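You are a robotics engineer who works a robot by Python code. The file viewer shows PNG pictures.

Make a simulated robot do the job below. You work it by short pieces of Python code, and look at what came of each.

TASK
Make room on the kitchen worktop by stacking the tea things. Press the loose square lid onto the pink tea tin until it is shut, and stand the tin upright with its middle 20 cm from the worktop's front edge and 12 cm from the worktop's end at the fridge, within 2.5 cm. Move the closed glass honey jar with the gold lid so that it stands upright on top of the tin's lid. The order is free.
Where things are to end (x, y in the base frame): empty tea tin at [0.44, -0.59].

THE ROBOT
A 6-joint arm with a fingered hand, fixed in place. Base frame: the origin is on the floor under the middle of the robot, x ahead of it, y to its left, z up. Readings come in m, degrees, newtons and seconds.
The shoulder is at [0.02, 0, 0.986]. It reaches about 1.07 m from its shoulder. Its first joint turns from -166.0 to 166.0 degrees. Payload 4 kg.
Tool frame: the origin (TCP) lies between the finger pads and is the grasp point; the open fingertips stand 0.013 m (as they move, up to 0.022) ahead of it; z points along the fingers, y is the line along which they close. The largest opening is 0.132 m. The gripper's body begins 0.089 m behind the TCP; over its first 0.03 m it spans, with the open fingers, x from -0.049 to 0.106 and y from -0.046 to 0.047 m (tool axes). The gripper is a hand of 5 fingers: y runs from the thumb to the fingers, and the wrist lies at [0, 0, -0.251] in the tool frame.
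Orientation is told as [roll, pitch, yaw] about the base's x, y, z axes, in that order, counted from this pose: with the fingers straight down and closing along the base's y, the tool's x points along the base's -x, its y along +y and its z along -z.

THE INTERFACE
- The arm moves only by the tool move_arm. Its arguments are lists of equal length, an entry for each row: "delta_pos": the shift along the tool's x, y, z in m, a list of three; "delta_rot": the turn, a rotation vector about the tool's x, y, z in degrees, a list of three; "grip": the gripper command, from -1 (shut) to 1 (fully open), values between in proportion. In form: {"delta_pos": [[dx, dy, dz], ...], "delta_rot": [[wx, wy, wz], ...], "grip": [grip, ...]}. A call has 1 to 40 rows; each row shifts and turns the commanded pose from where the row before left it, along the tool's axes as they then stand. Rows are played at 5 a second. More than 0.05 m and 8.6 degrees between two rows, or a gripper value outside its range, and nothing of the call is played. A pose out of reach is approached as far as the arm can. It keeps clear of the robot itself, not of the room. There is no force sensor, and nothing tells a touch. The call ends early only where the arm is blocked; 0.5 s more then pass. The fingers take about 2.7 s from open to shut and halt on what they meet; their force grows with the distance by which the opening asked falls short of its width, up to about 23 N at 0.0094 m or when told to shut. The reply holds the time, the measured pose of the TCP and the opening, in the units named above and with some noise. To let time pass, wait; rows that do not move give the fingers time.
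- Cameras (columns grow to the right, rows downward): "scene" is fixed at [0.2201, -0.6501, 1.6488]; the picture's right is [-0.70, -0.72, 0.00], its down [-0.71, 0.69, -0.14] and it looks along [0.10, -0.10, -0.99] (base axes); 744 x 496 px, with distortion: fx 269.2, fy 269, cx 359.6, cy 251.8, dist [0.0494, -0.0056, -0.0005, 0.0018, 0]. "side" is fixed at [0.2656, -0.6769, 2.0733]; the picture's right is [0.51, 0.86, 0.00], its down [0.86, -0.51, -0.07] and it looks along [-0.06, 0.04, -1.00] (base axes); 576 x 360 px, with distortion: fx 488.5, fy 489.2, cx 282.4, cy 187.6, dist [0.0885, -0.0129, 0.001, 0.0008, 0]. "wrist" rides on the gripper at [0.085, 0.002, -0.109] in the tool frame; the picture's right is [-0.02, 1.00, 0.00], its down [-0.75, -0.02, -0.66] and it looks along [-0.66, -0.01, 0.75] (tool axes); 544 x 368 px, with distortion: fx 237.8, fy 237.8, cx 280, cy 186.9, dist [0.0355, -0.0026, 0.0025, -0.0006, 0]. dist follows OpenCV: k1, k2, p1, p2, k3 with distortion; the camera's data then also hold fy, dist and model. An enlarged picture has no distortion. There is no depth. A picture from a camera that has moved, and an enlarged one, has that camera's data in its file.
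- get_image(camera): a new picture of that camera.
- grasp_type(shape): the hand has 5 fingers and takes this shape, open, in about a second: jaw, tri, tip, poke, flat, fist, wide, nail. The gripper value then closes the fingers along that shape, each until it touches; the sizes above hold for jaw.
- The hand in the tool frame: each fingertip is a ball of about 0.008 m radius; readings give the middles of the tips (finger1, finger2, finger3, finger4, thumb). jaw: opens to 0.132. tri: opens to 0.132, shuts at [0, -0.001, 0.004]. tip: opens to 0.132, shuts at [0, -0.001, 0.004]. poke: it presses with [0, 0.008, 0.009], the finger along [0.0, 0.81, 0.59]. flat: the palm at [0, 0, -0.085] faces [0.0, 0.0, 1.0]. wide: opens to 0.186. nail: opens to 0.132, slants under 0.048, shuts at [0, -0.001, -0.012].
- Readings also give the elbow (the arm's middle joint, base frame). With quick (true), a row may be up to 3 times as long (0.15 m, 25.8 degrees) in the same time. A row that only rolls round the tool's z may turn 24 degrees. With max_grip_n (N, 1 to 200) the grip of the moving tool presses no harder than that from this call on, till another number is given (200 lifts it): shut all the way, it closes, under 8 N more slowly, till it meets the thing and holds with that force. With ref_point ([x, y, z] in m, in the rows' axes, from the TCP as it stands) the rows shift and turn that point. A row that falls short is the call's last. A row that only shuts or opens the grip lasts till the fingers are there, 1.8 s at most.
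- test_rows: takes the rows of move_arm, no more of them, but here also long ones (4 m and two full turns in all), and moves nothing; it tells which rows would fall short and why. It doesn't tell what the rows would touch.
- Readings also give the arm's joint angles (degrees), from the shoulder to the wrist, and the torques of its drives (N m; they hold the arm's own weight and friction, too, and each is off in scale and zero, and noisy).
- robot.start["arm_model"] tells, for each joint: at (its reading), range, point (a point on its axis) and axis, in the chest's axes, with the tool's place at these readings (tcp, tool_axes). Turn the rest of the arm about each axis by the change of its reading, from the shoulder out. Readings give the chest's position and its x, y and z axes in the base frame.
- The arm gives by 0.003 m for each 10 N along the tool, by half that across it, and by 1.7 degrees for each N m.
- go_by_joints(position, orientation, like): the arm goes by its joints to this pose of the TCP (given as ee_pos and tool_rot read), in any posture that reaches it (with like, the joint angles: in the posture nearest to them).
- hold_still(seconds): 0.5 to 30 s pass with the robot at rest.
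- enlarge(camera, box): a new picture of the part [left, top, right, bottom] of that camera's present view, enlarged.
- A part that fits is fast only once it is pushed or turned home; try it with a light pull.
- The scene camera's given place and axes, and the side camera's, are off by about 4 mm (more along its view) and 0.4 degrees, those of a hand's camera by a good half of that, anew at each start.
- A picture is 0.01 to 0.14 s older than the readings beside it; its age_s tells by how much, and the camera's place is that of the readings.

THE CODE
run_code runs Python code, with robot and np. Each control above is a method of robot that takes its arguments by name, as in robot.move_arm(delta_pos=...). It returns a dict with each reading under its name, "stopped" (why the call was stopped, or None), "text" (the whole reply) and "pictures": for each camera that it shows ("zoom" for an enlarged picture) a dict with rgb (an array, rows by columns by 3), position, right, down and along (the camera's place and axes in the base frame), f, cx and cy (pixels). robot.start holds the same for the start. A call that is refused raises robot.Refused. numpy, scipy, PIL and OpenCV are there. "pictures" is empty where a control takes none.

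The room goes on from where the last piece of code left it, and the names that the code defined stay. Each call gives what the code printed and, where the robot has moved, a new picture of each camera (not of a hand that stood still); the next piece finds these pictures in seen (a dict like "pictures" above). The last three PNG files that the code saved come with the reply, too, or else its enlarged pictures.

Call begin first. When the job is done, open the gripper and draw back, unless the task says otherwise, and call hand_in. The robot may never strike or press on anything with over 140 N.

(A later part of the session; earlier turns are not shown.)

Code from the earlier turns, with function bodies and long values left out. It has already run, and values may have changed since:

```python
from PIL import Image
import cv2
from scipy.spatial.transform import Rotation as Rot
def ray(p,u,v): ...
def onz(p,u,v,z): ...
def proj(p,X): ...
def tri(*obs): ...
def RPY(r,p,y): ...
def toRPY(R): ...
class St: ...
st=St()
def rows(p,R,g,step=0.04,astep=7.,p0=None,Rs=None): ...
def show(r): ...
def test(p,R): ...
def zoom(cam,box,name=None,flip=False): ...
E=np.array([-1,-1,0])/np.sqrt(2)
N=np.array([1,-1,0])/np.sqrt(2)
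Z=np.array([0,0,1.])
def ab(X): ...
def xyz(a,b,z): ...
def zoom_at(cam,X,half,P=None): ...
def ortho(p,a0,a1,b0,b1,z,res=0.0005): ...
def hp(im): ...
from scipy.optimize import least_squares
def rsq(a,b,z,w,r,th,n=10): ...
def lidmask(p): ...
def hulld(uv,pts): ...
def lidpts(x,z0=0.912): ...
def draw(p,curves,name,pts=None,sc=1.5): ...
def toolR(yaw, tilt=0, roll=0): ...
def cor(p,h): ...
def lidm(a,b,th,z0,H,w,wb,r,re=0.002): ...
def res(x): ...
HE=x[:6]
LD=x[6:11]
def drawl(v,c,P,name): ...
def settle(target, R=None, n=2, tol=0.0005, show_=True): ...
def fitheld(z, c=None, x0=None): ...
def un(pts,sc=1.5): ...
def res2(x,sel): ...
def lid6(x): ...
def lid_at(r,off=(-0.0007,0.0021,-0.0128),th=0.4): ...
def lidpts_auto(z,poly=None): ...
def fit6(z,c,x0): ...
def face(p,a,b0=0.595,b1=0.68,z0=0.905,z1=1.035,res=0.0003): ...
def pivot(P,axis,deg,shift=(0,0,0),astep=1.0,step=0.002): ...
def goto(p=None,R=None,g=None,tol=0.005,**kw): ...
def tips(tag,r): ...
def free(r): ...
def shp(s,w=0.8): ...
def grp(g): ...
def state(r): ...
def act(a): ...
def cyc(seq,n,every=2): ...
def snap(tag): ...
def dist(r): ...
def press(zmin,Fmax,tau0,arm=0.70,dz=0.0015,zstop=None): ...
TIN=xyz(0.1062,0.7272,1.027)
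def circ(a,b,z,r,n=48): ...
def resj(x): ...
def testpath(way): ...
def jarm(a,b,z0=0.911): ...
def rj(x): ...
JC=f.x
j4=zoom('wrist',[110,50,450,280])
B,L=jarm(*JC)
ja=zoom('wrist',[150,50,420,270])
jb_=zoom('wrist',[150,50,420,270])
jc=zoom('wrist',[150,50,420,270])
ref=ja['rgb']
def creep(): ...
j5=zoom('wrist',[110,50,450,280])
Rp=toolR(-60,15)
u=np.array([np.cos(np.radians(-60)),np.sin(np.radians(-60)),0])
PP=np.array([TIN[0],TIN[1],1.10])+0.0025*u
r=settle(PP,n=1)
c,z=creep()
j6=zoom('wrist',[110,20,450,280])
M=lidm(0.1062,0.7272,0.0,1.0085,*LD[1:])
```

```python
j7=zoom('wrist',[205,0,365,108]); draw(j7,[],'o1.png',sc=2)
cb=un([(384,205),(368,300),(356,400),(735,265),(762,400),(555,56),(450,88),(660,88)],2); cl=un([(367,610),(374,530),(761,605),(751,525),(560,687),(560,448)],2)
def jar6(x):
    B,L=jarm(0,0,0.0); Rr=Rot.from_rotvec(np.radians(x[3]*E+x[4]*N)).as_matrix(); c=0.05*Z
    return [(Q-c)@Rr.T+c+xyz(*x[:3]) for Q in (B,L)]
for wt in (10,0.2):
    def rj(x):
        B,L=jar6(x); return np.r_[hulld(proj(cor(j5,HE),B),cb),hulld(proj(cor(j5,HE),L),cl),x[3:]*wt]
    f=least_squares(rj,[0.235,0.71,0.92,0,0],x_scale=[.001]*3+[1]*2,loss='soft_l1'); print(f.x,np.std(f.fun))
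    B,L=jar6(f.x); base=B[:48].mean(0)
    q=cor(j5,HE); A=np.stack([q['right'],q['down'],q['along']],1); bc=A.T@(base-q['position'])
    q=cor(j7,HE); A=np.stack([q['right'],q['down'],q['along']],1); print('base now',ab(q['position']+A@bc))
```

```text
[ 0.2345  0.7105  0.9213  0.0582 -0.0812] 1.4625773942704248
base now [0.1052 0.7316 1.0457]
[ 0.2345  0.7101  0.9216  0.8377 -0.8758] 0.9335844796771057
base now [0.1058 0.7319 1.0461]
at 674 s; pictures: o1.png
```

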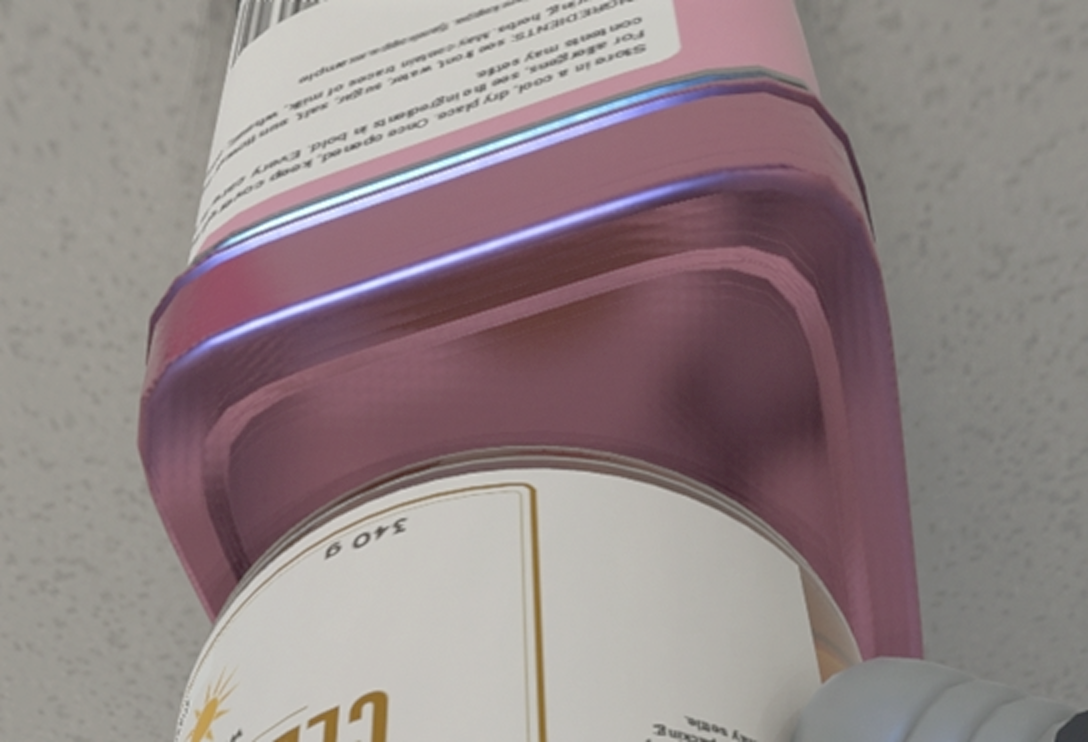

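```python
cL=un([(148,325),(138,420),(160,490),(205,605),(300,212),(500,148),(680,92),(858,165),(893,330),(908,480),(921,640)],2)
for fixz in (1,0):
    f=least_squares(lambda x: np.r_[hulld(proj(cor(j7,HE),lidm(x[0],x[1],x[2],x[3],*LD[1:])),cL),(x[3]-1.0085)*(1e4 if fixz else 10)],[0.102,0.729,0,1.0085],x_scale=[.001,.001,1,.001],loss='soft_l1'); print(f.x,np.std(f.fun))
    if fixz: TL=f.x
M=lidm(*TL,*LD[1:]); draw(cor(j7,HE),[M[40:80],M[80:120]],'o1.png',cL,sc=2)
```

```text
[ 0.1009  0.7292 -0.6169  1.0085] 1.8046383947165465
[ 0.1009  0.7295 -0.5711  1.0078] 1.705621909135077
at 674 s; pictures: o1.png
```

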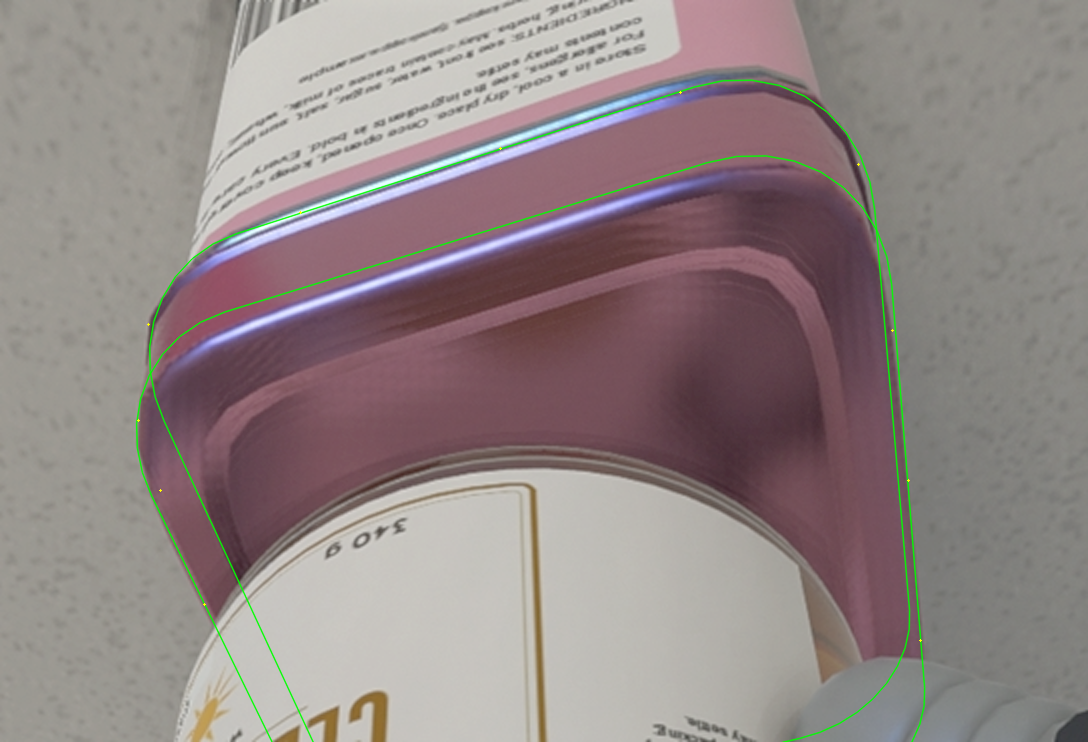

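```python
goto(st.p+xyz(-0.0046,-0.0025,-0.004),step=0.003,quiet=True)
goto(st.p+xyz(0,0,-0.009),step=0.003,quiet=True); r=robot.hold_still(seconds=0.6); show(r)
j8=zoom('wrist',[205,20,365,128]); draw(j8,[],'o1.png',sc=2)
```

```text
t 676.6 pos [0.4419, -0.5872, 1.0875] rot [0.4, -14.9, -60.1] gap 0.0506 stop None | cmd [ 0.442  -0.5858  1.088 ] [ -0. -15. -60.]
   q [53.3, 35.8, 0.0, 60.7, 4.1, 68.6, -87.2] tau [0.69, -38.03, 0.39, -15.14, 0.02, -0.66, 0.03]
at 677 s; pictures: scene, wrist, side, o1.png
```

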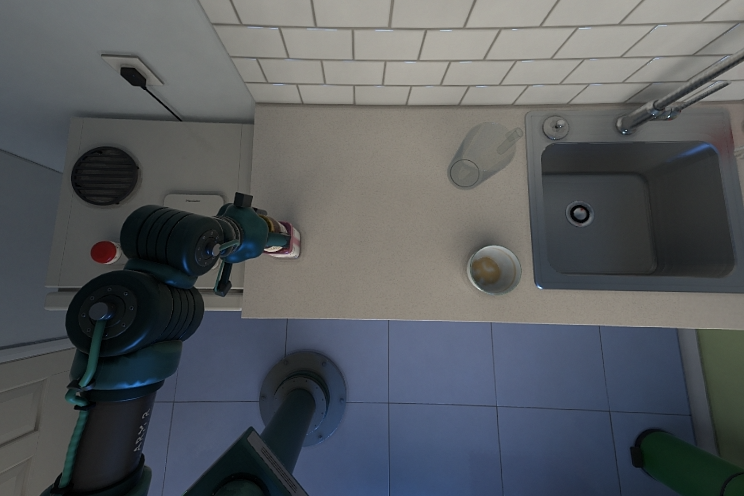

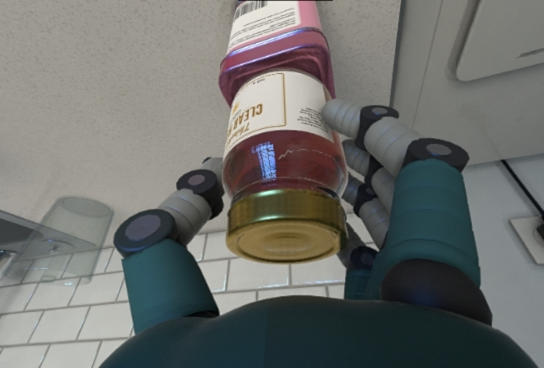

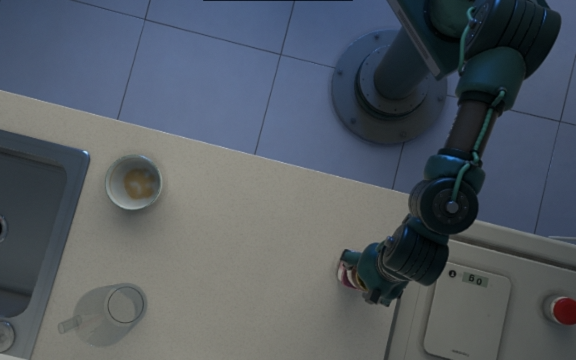

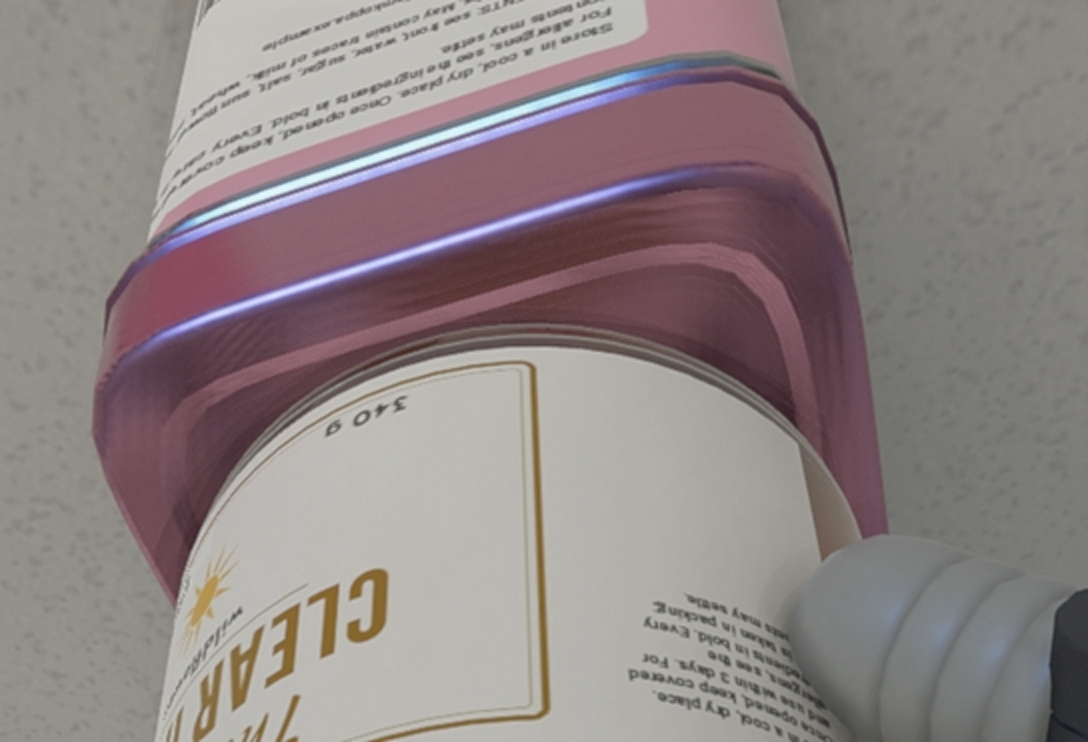

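```python
cL=un([(105,310),(92,430),(125,510),(168,600),(260,185),(460,125),(650,70),(835,175),(862,340),(876,450),(887,530)],2)
f=least_squares(lambda x: hulld(proj(cor(j8,HE),lidm(x[0],x[1],x[2],1.008,*LD[1:])),cL),[0.102,0.729,0],x_scale=[.001,.001,1],loss='soft_l1'); print(f.x,np.std(f.fun))
q=cor(j8,HE); A=np.stack([q['right'],q['down'],q['along']],1); bn=ab(q['position']+A@bc); print('base',bn)
d=np.clip(f.x[:2]-bn[:2],-0.003,0.003); print(d)
goto(st.p+xyz(d[0],d[1],-0.002),quiet=True)
for i in range(8):
    goto(st.p+xyz(0,0,-0.0013),quiet=True,tol=0.008); r=robot.hold_still(seconds=0.5)
    print(round(st.p[2],4),ab(r['ee_pos']),r['joint torques'][1],r['joint torques'][3],r['finger_gap'])
    if r['joint torques'][1]>-34.0: break
j9=zoom('wrist',[205,20,365,128]); draw(j9,[],'o1.png',sc=2)
```

```text
[ 0.1024  0.7306 -0.8621] 1.243506856853522
base [0.1022 0.7307 1.0345]
[ 0.0001 -0.0001]
1.0847 [0.1016 0.7287 1.0852] -38.33 -14.97 0.051
1.0834 [0.103  0.7269 1.0838] -37.41 -14.56 0.051
1.0821 [0.1024 0.7283 1.0817] -37.96 -14.93 0.051
1.0808 [0.1028 0.7286 1.0805] -37.89 -14.25 0.051
1.0795 [0.1017 0.7276 1.0799] -35.28 -13.39 0.0513
1.0782 [0.1018 0.7278 1.0797] -34.05 -12.44 0.0513
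1.0769 [0.1022 0.7282 1.0777] -31.36 -10.74 0.0513
at 684 s; pictures: scene, wrist, side, o1.png
```

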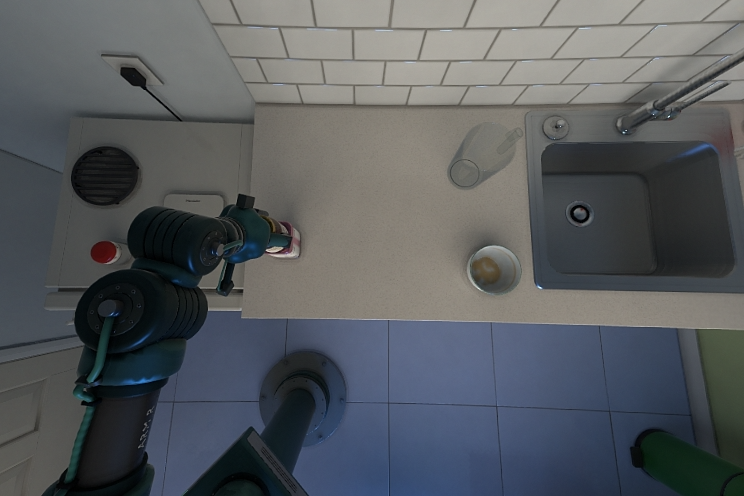

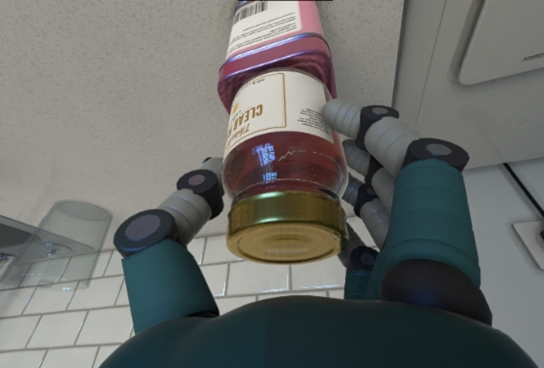

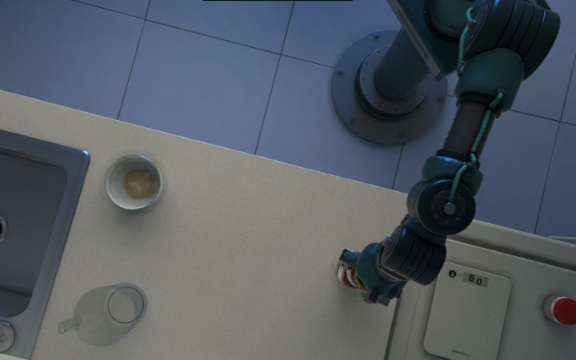

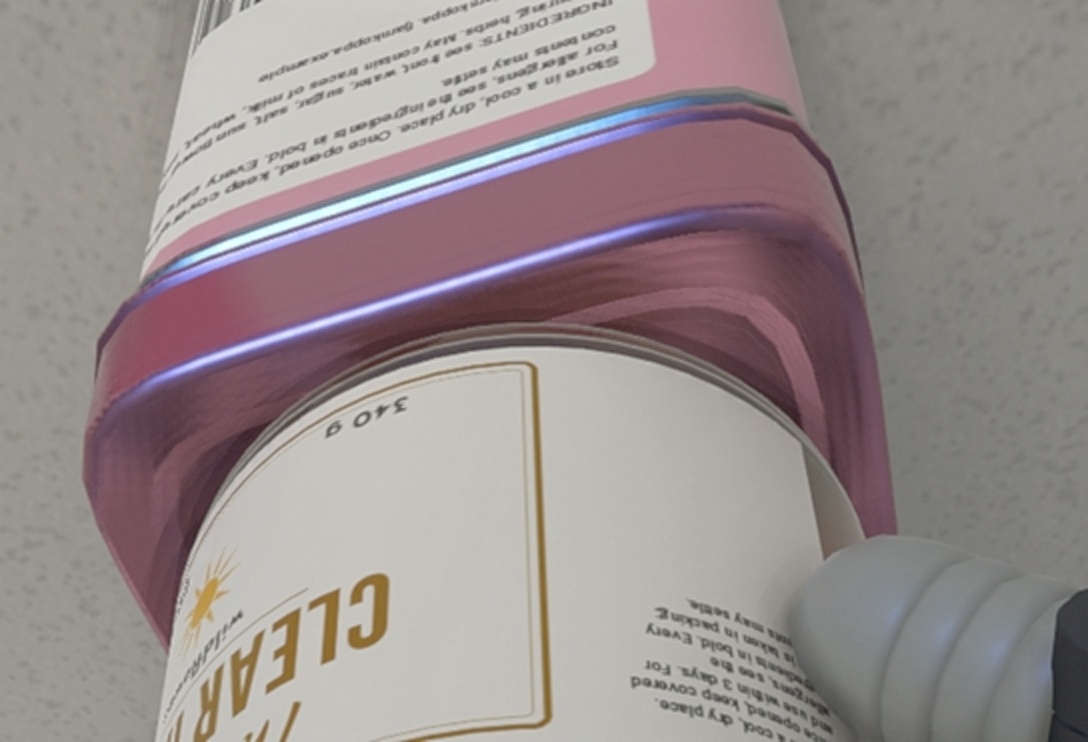

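```python
goto(st.p+xyz(0,0,0.001),quiet=True)
for g in (-0.1,0.1,0.4,1.0):
    r=goto(g=g,quiet=True); r=robot.hold_still(seconds=0.5); print(g,r['finger_gap'],ab(r['ee_pos']))
print(r['fingertips'])
assert r['finger_gap']>0.125
goto(st.p-0.03*u+np.array([0,0,0.03]),step=0.008,quiet=True)
goto(st.p-0.11*u+np.array([0,0,0.01]),step=0.015); r=robot.hold_still(seconds=2)
k1=zoom_at('wrist',xyz(0.104,0.729,1.03),130); draw(k1,[],'o1.png',sc=2)
```

```text
-0.1 0.0608 [0.1025 0.727  1.0782]
0.1 0.0719 [0.1025 0.727  1.0783]
0.4 0.0898 [0.1025 0.727  1.0783]
1.0 0.1316 [0.1025 0.727  1.0783]
[[0.0353, 0.0735, 0.0043], [0.0121, 0.074, 0.0049], [-0.0113, 0.0739, 0.005], [-0.0344, 0.0741, 0.0046], [-0.0002, -0.0764, 0.0028]]
t 694.3 pos [0.3726, -0.4666, 1.1188] rot [0.4, -15.1, -60.1] gap 0.1316 stop None | cmd [ 0.3718 -0.4646  1.1179] [ -0. -15. -60.]
   q [51.5, 15.9, 0.0, 88.6, 4.0, 60.5, -85.1] tau [0.13, -22.56, 0.21, -12.45, 0.13, -0.28, -0.03]
at 696 s; pictures: scene, wrist, side, o1.png
```

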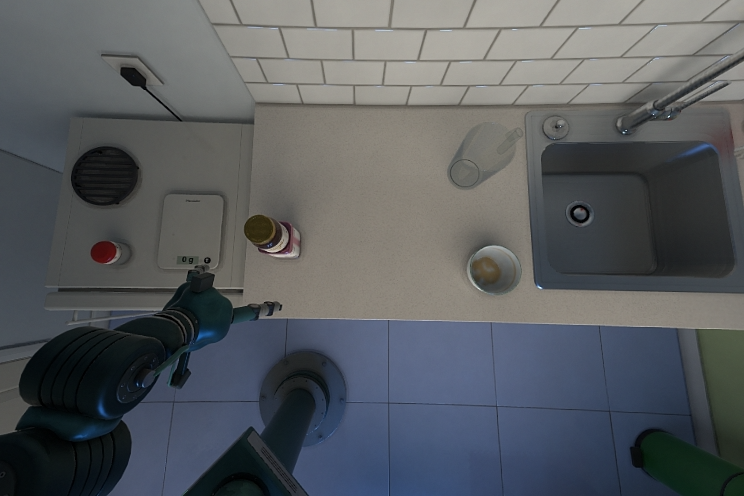

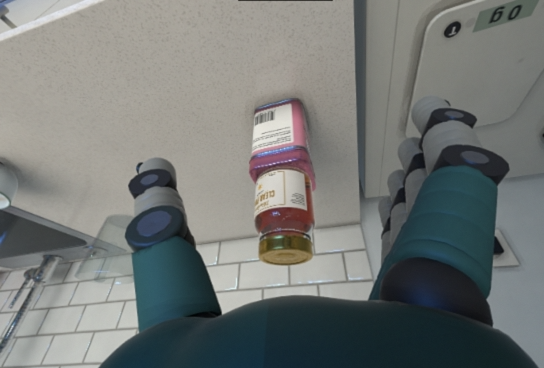

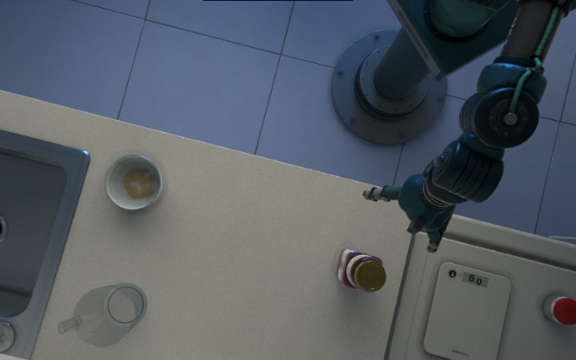

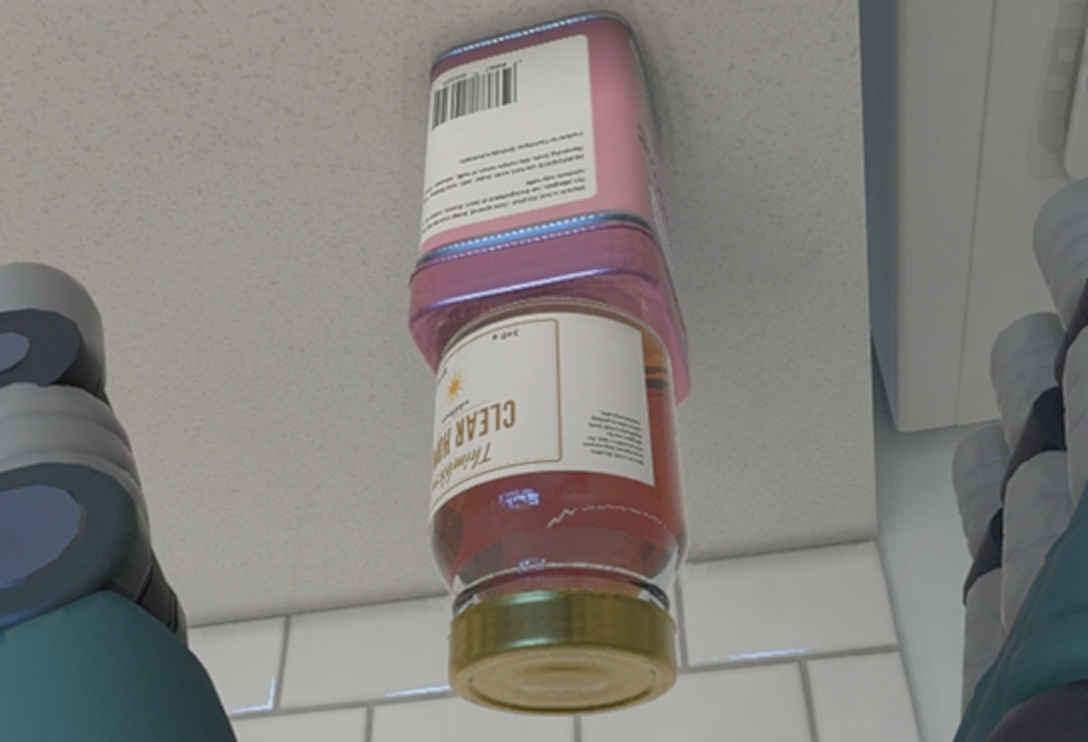

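```python
Wk=cor(robot.get_image(camera='wrist')['pictures']['wrist'],HE)
print('front edge',ab(onz(Wk,50,26,0.911)),ab(onz(Wk,2,42,0.911)))
q=cor(k1,HE)
for p_ in [(859,50),(866,250),(874,480)]: print('end',ab(onz(q,*un([p_],2)[0],0.911)))
print('tin front bottom edge',ab(onz(q,*un([(520,29)],2)[0],0.911)))
st.p=np.array(r['ee_pos'])
goto(xyz(0.106,0.58,1.06),toolR(-45,28),step=0.02,astep=3,quiet=True)
goto(xyz(0.106,0.60,0.99),step=0.015); r=robot.hold_still(seconds=0.6)
k2=zoom_at('wrist',xyz(0.104,0.70,1.01),110)
im=(255*(k2['rgb']/255.)**0.7).astype(np.uint8)[::-1,::-1]; Image.fromarray(im).resize((1088,742),Image.BICUBIC).save('o1.png')
goto(xyz(0.106,0.56,1.10),step=0.02,quiet=True)
goto(xyz(0.08,0.47,1.18),toolR(-55,10),step=0.03,astep=4); r=robot.hold_still(seconds=3)
k3=zoom('side',[310,180,450,320]); k3r=k3['rgb']; Image.fromarray(k3r).save('o2.png')
```

```text
front edge [0.3063 0.5363 0.911 ] [0.3733 0.5347 0.911 ]
end [-0.0088  0.7368  0.911 ]
end [-0.0087  0.8458  0.911 ]
end [-0.0084  1.0638  0.911 ]
tin front bottom edge [0.1025 0.6943 0.911 ]
t 699.5 pos [0.3497, -0.4982, 0.9892] rot [0.3, -27.8, -45.4] gap 0.1316 stop None | cmd [ 0.3493 -0.4992  0.99  ] [  0. -28. -45.]
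   q [60.9, 18.2, 0.0, 110.8, -8.1, 23.8, -100.4] tau [0.46, -23.73, 0.2, -10.83, -0.24, -0.59, -0.04]
t 703.4 pos [0.2752, -0.386, 1.1787] rot [0.4, -10.1, -55.0] gap 0.1316 stop None | cmd [ 0.2758 -0.3889  1.18  ] [  0. -10. -55.]
   q [57.4, 2.5, 0.0, 95.8, -2.2, 71.5, -90.3] tau [0.33, -14.39, 0.13, -12.03, 0.03, -0.14, -0.03]
at 706 s; pictures: scene, wrist, side, o1.png, o2.png
```

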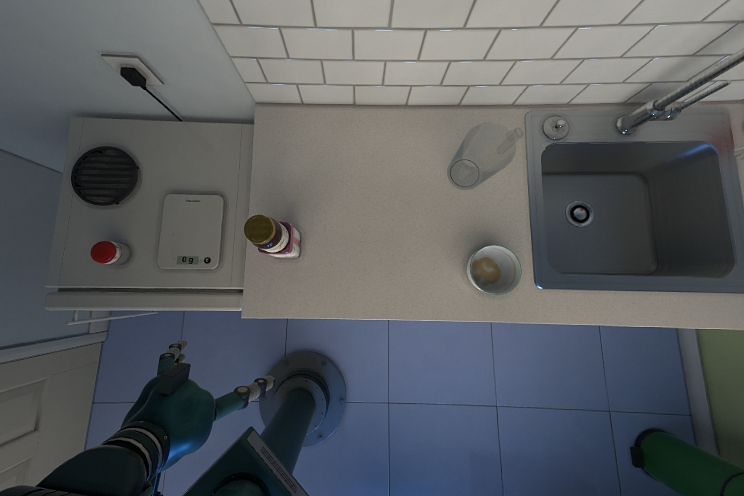

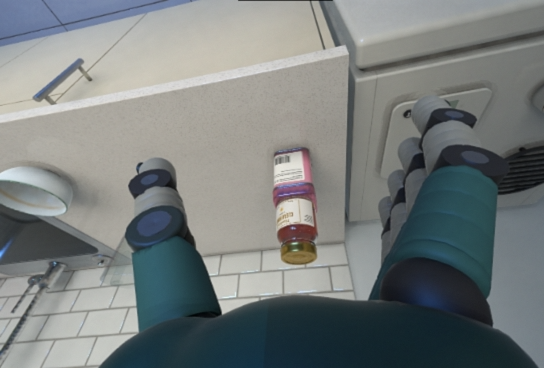

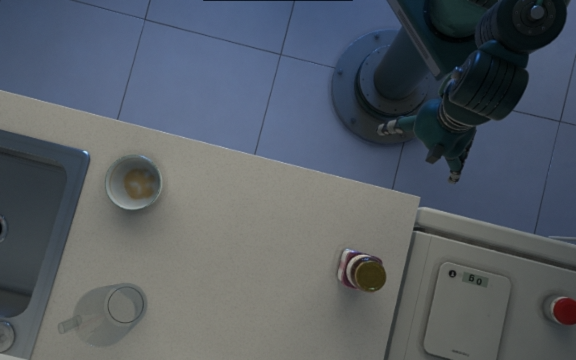

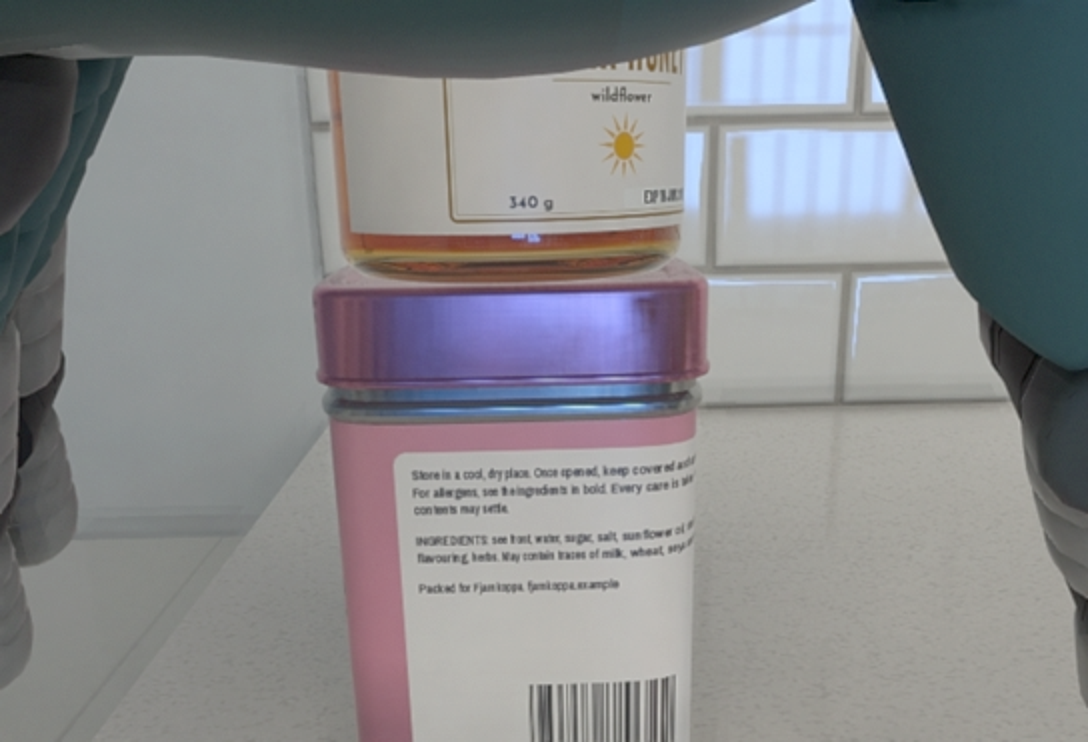

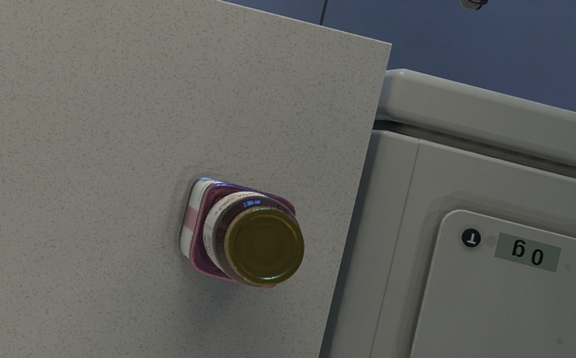

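Request:
hand_in()

```text
Handed in.
```

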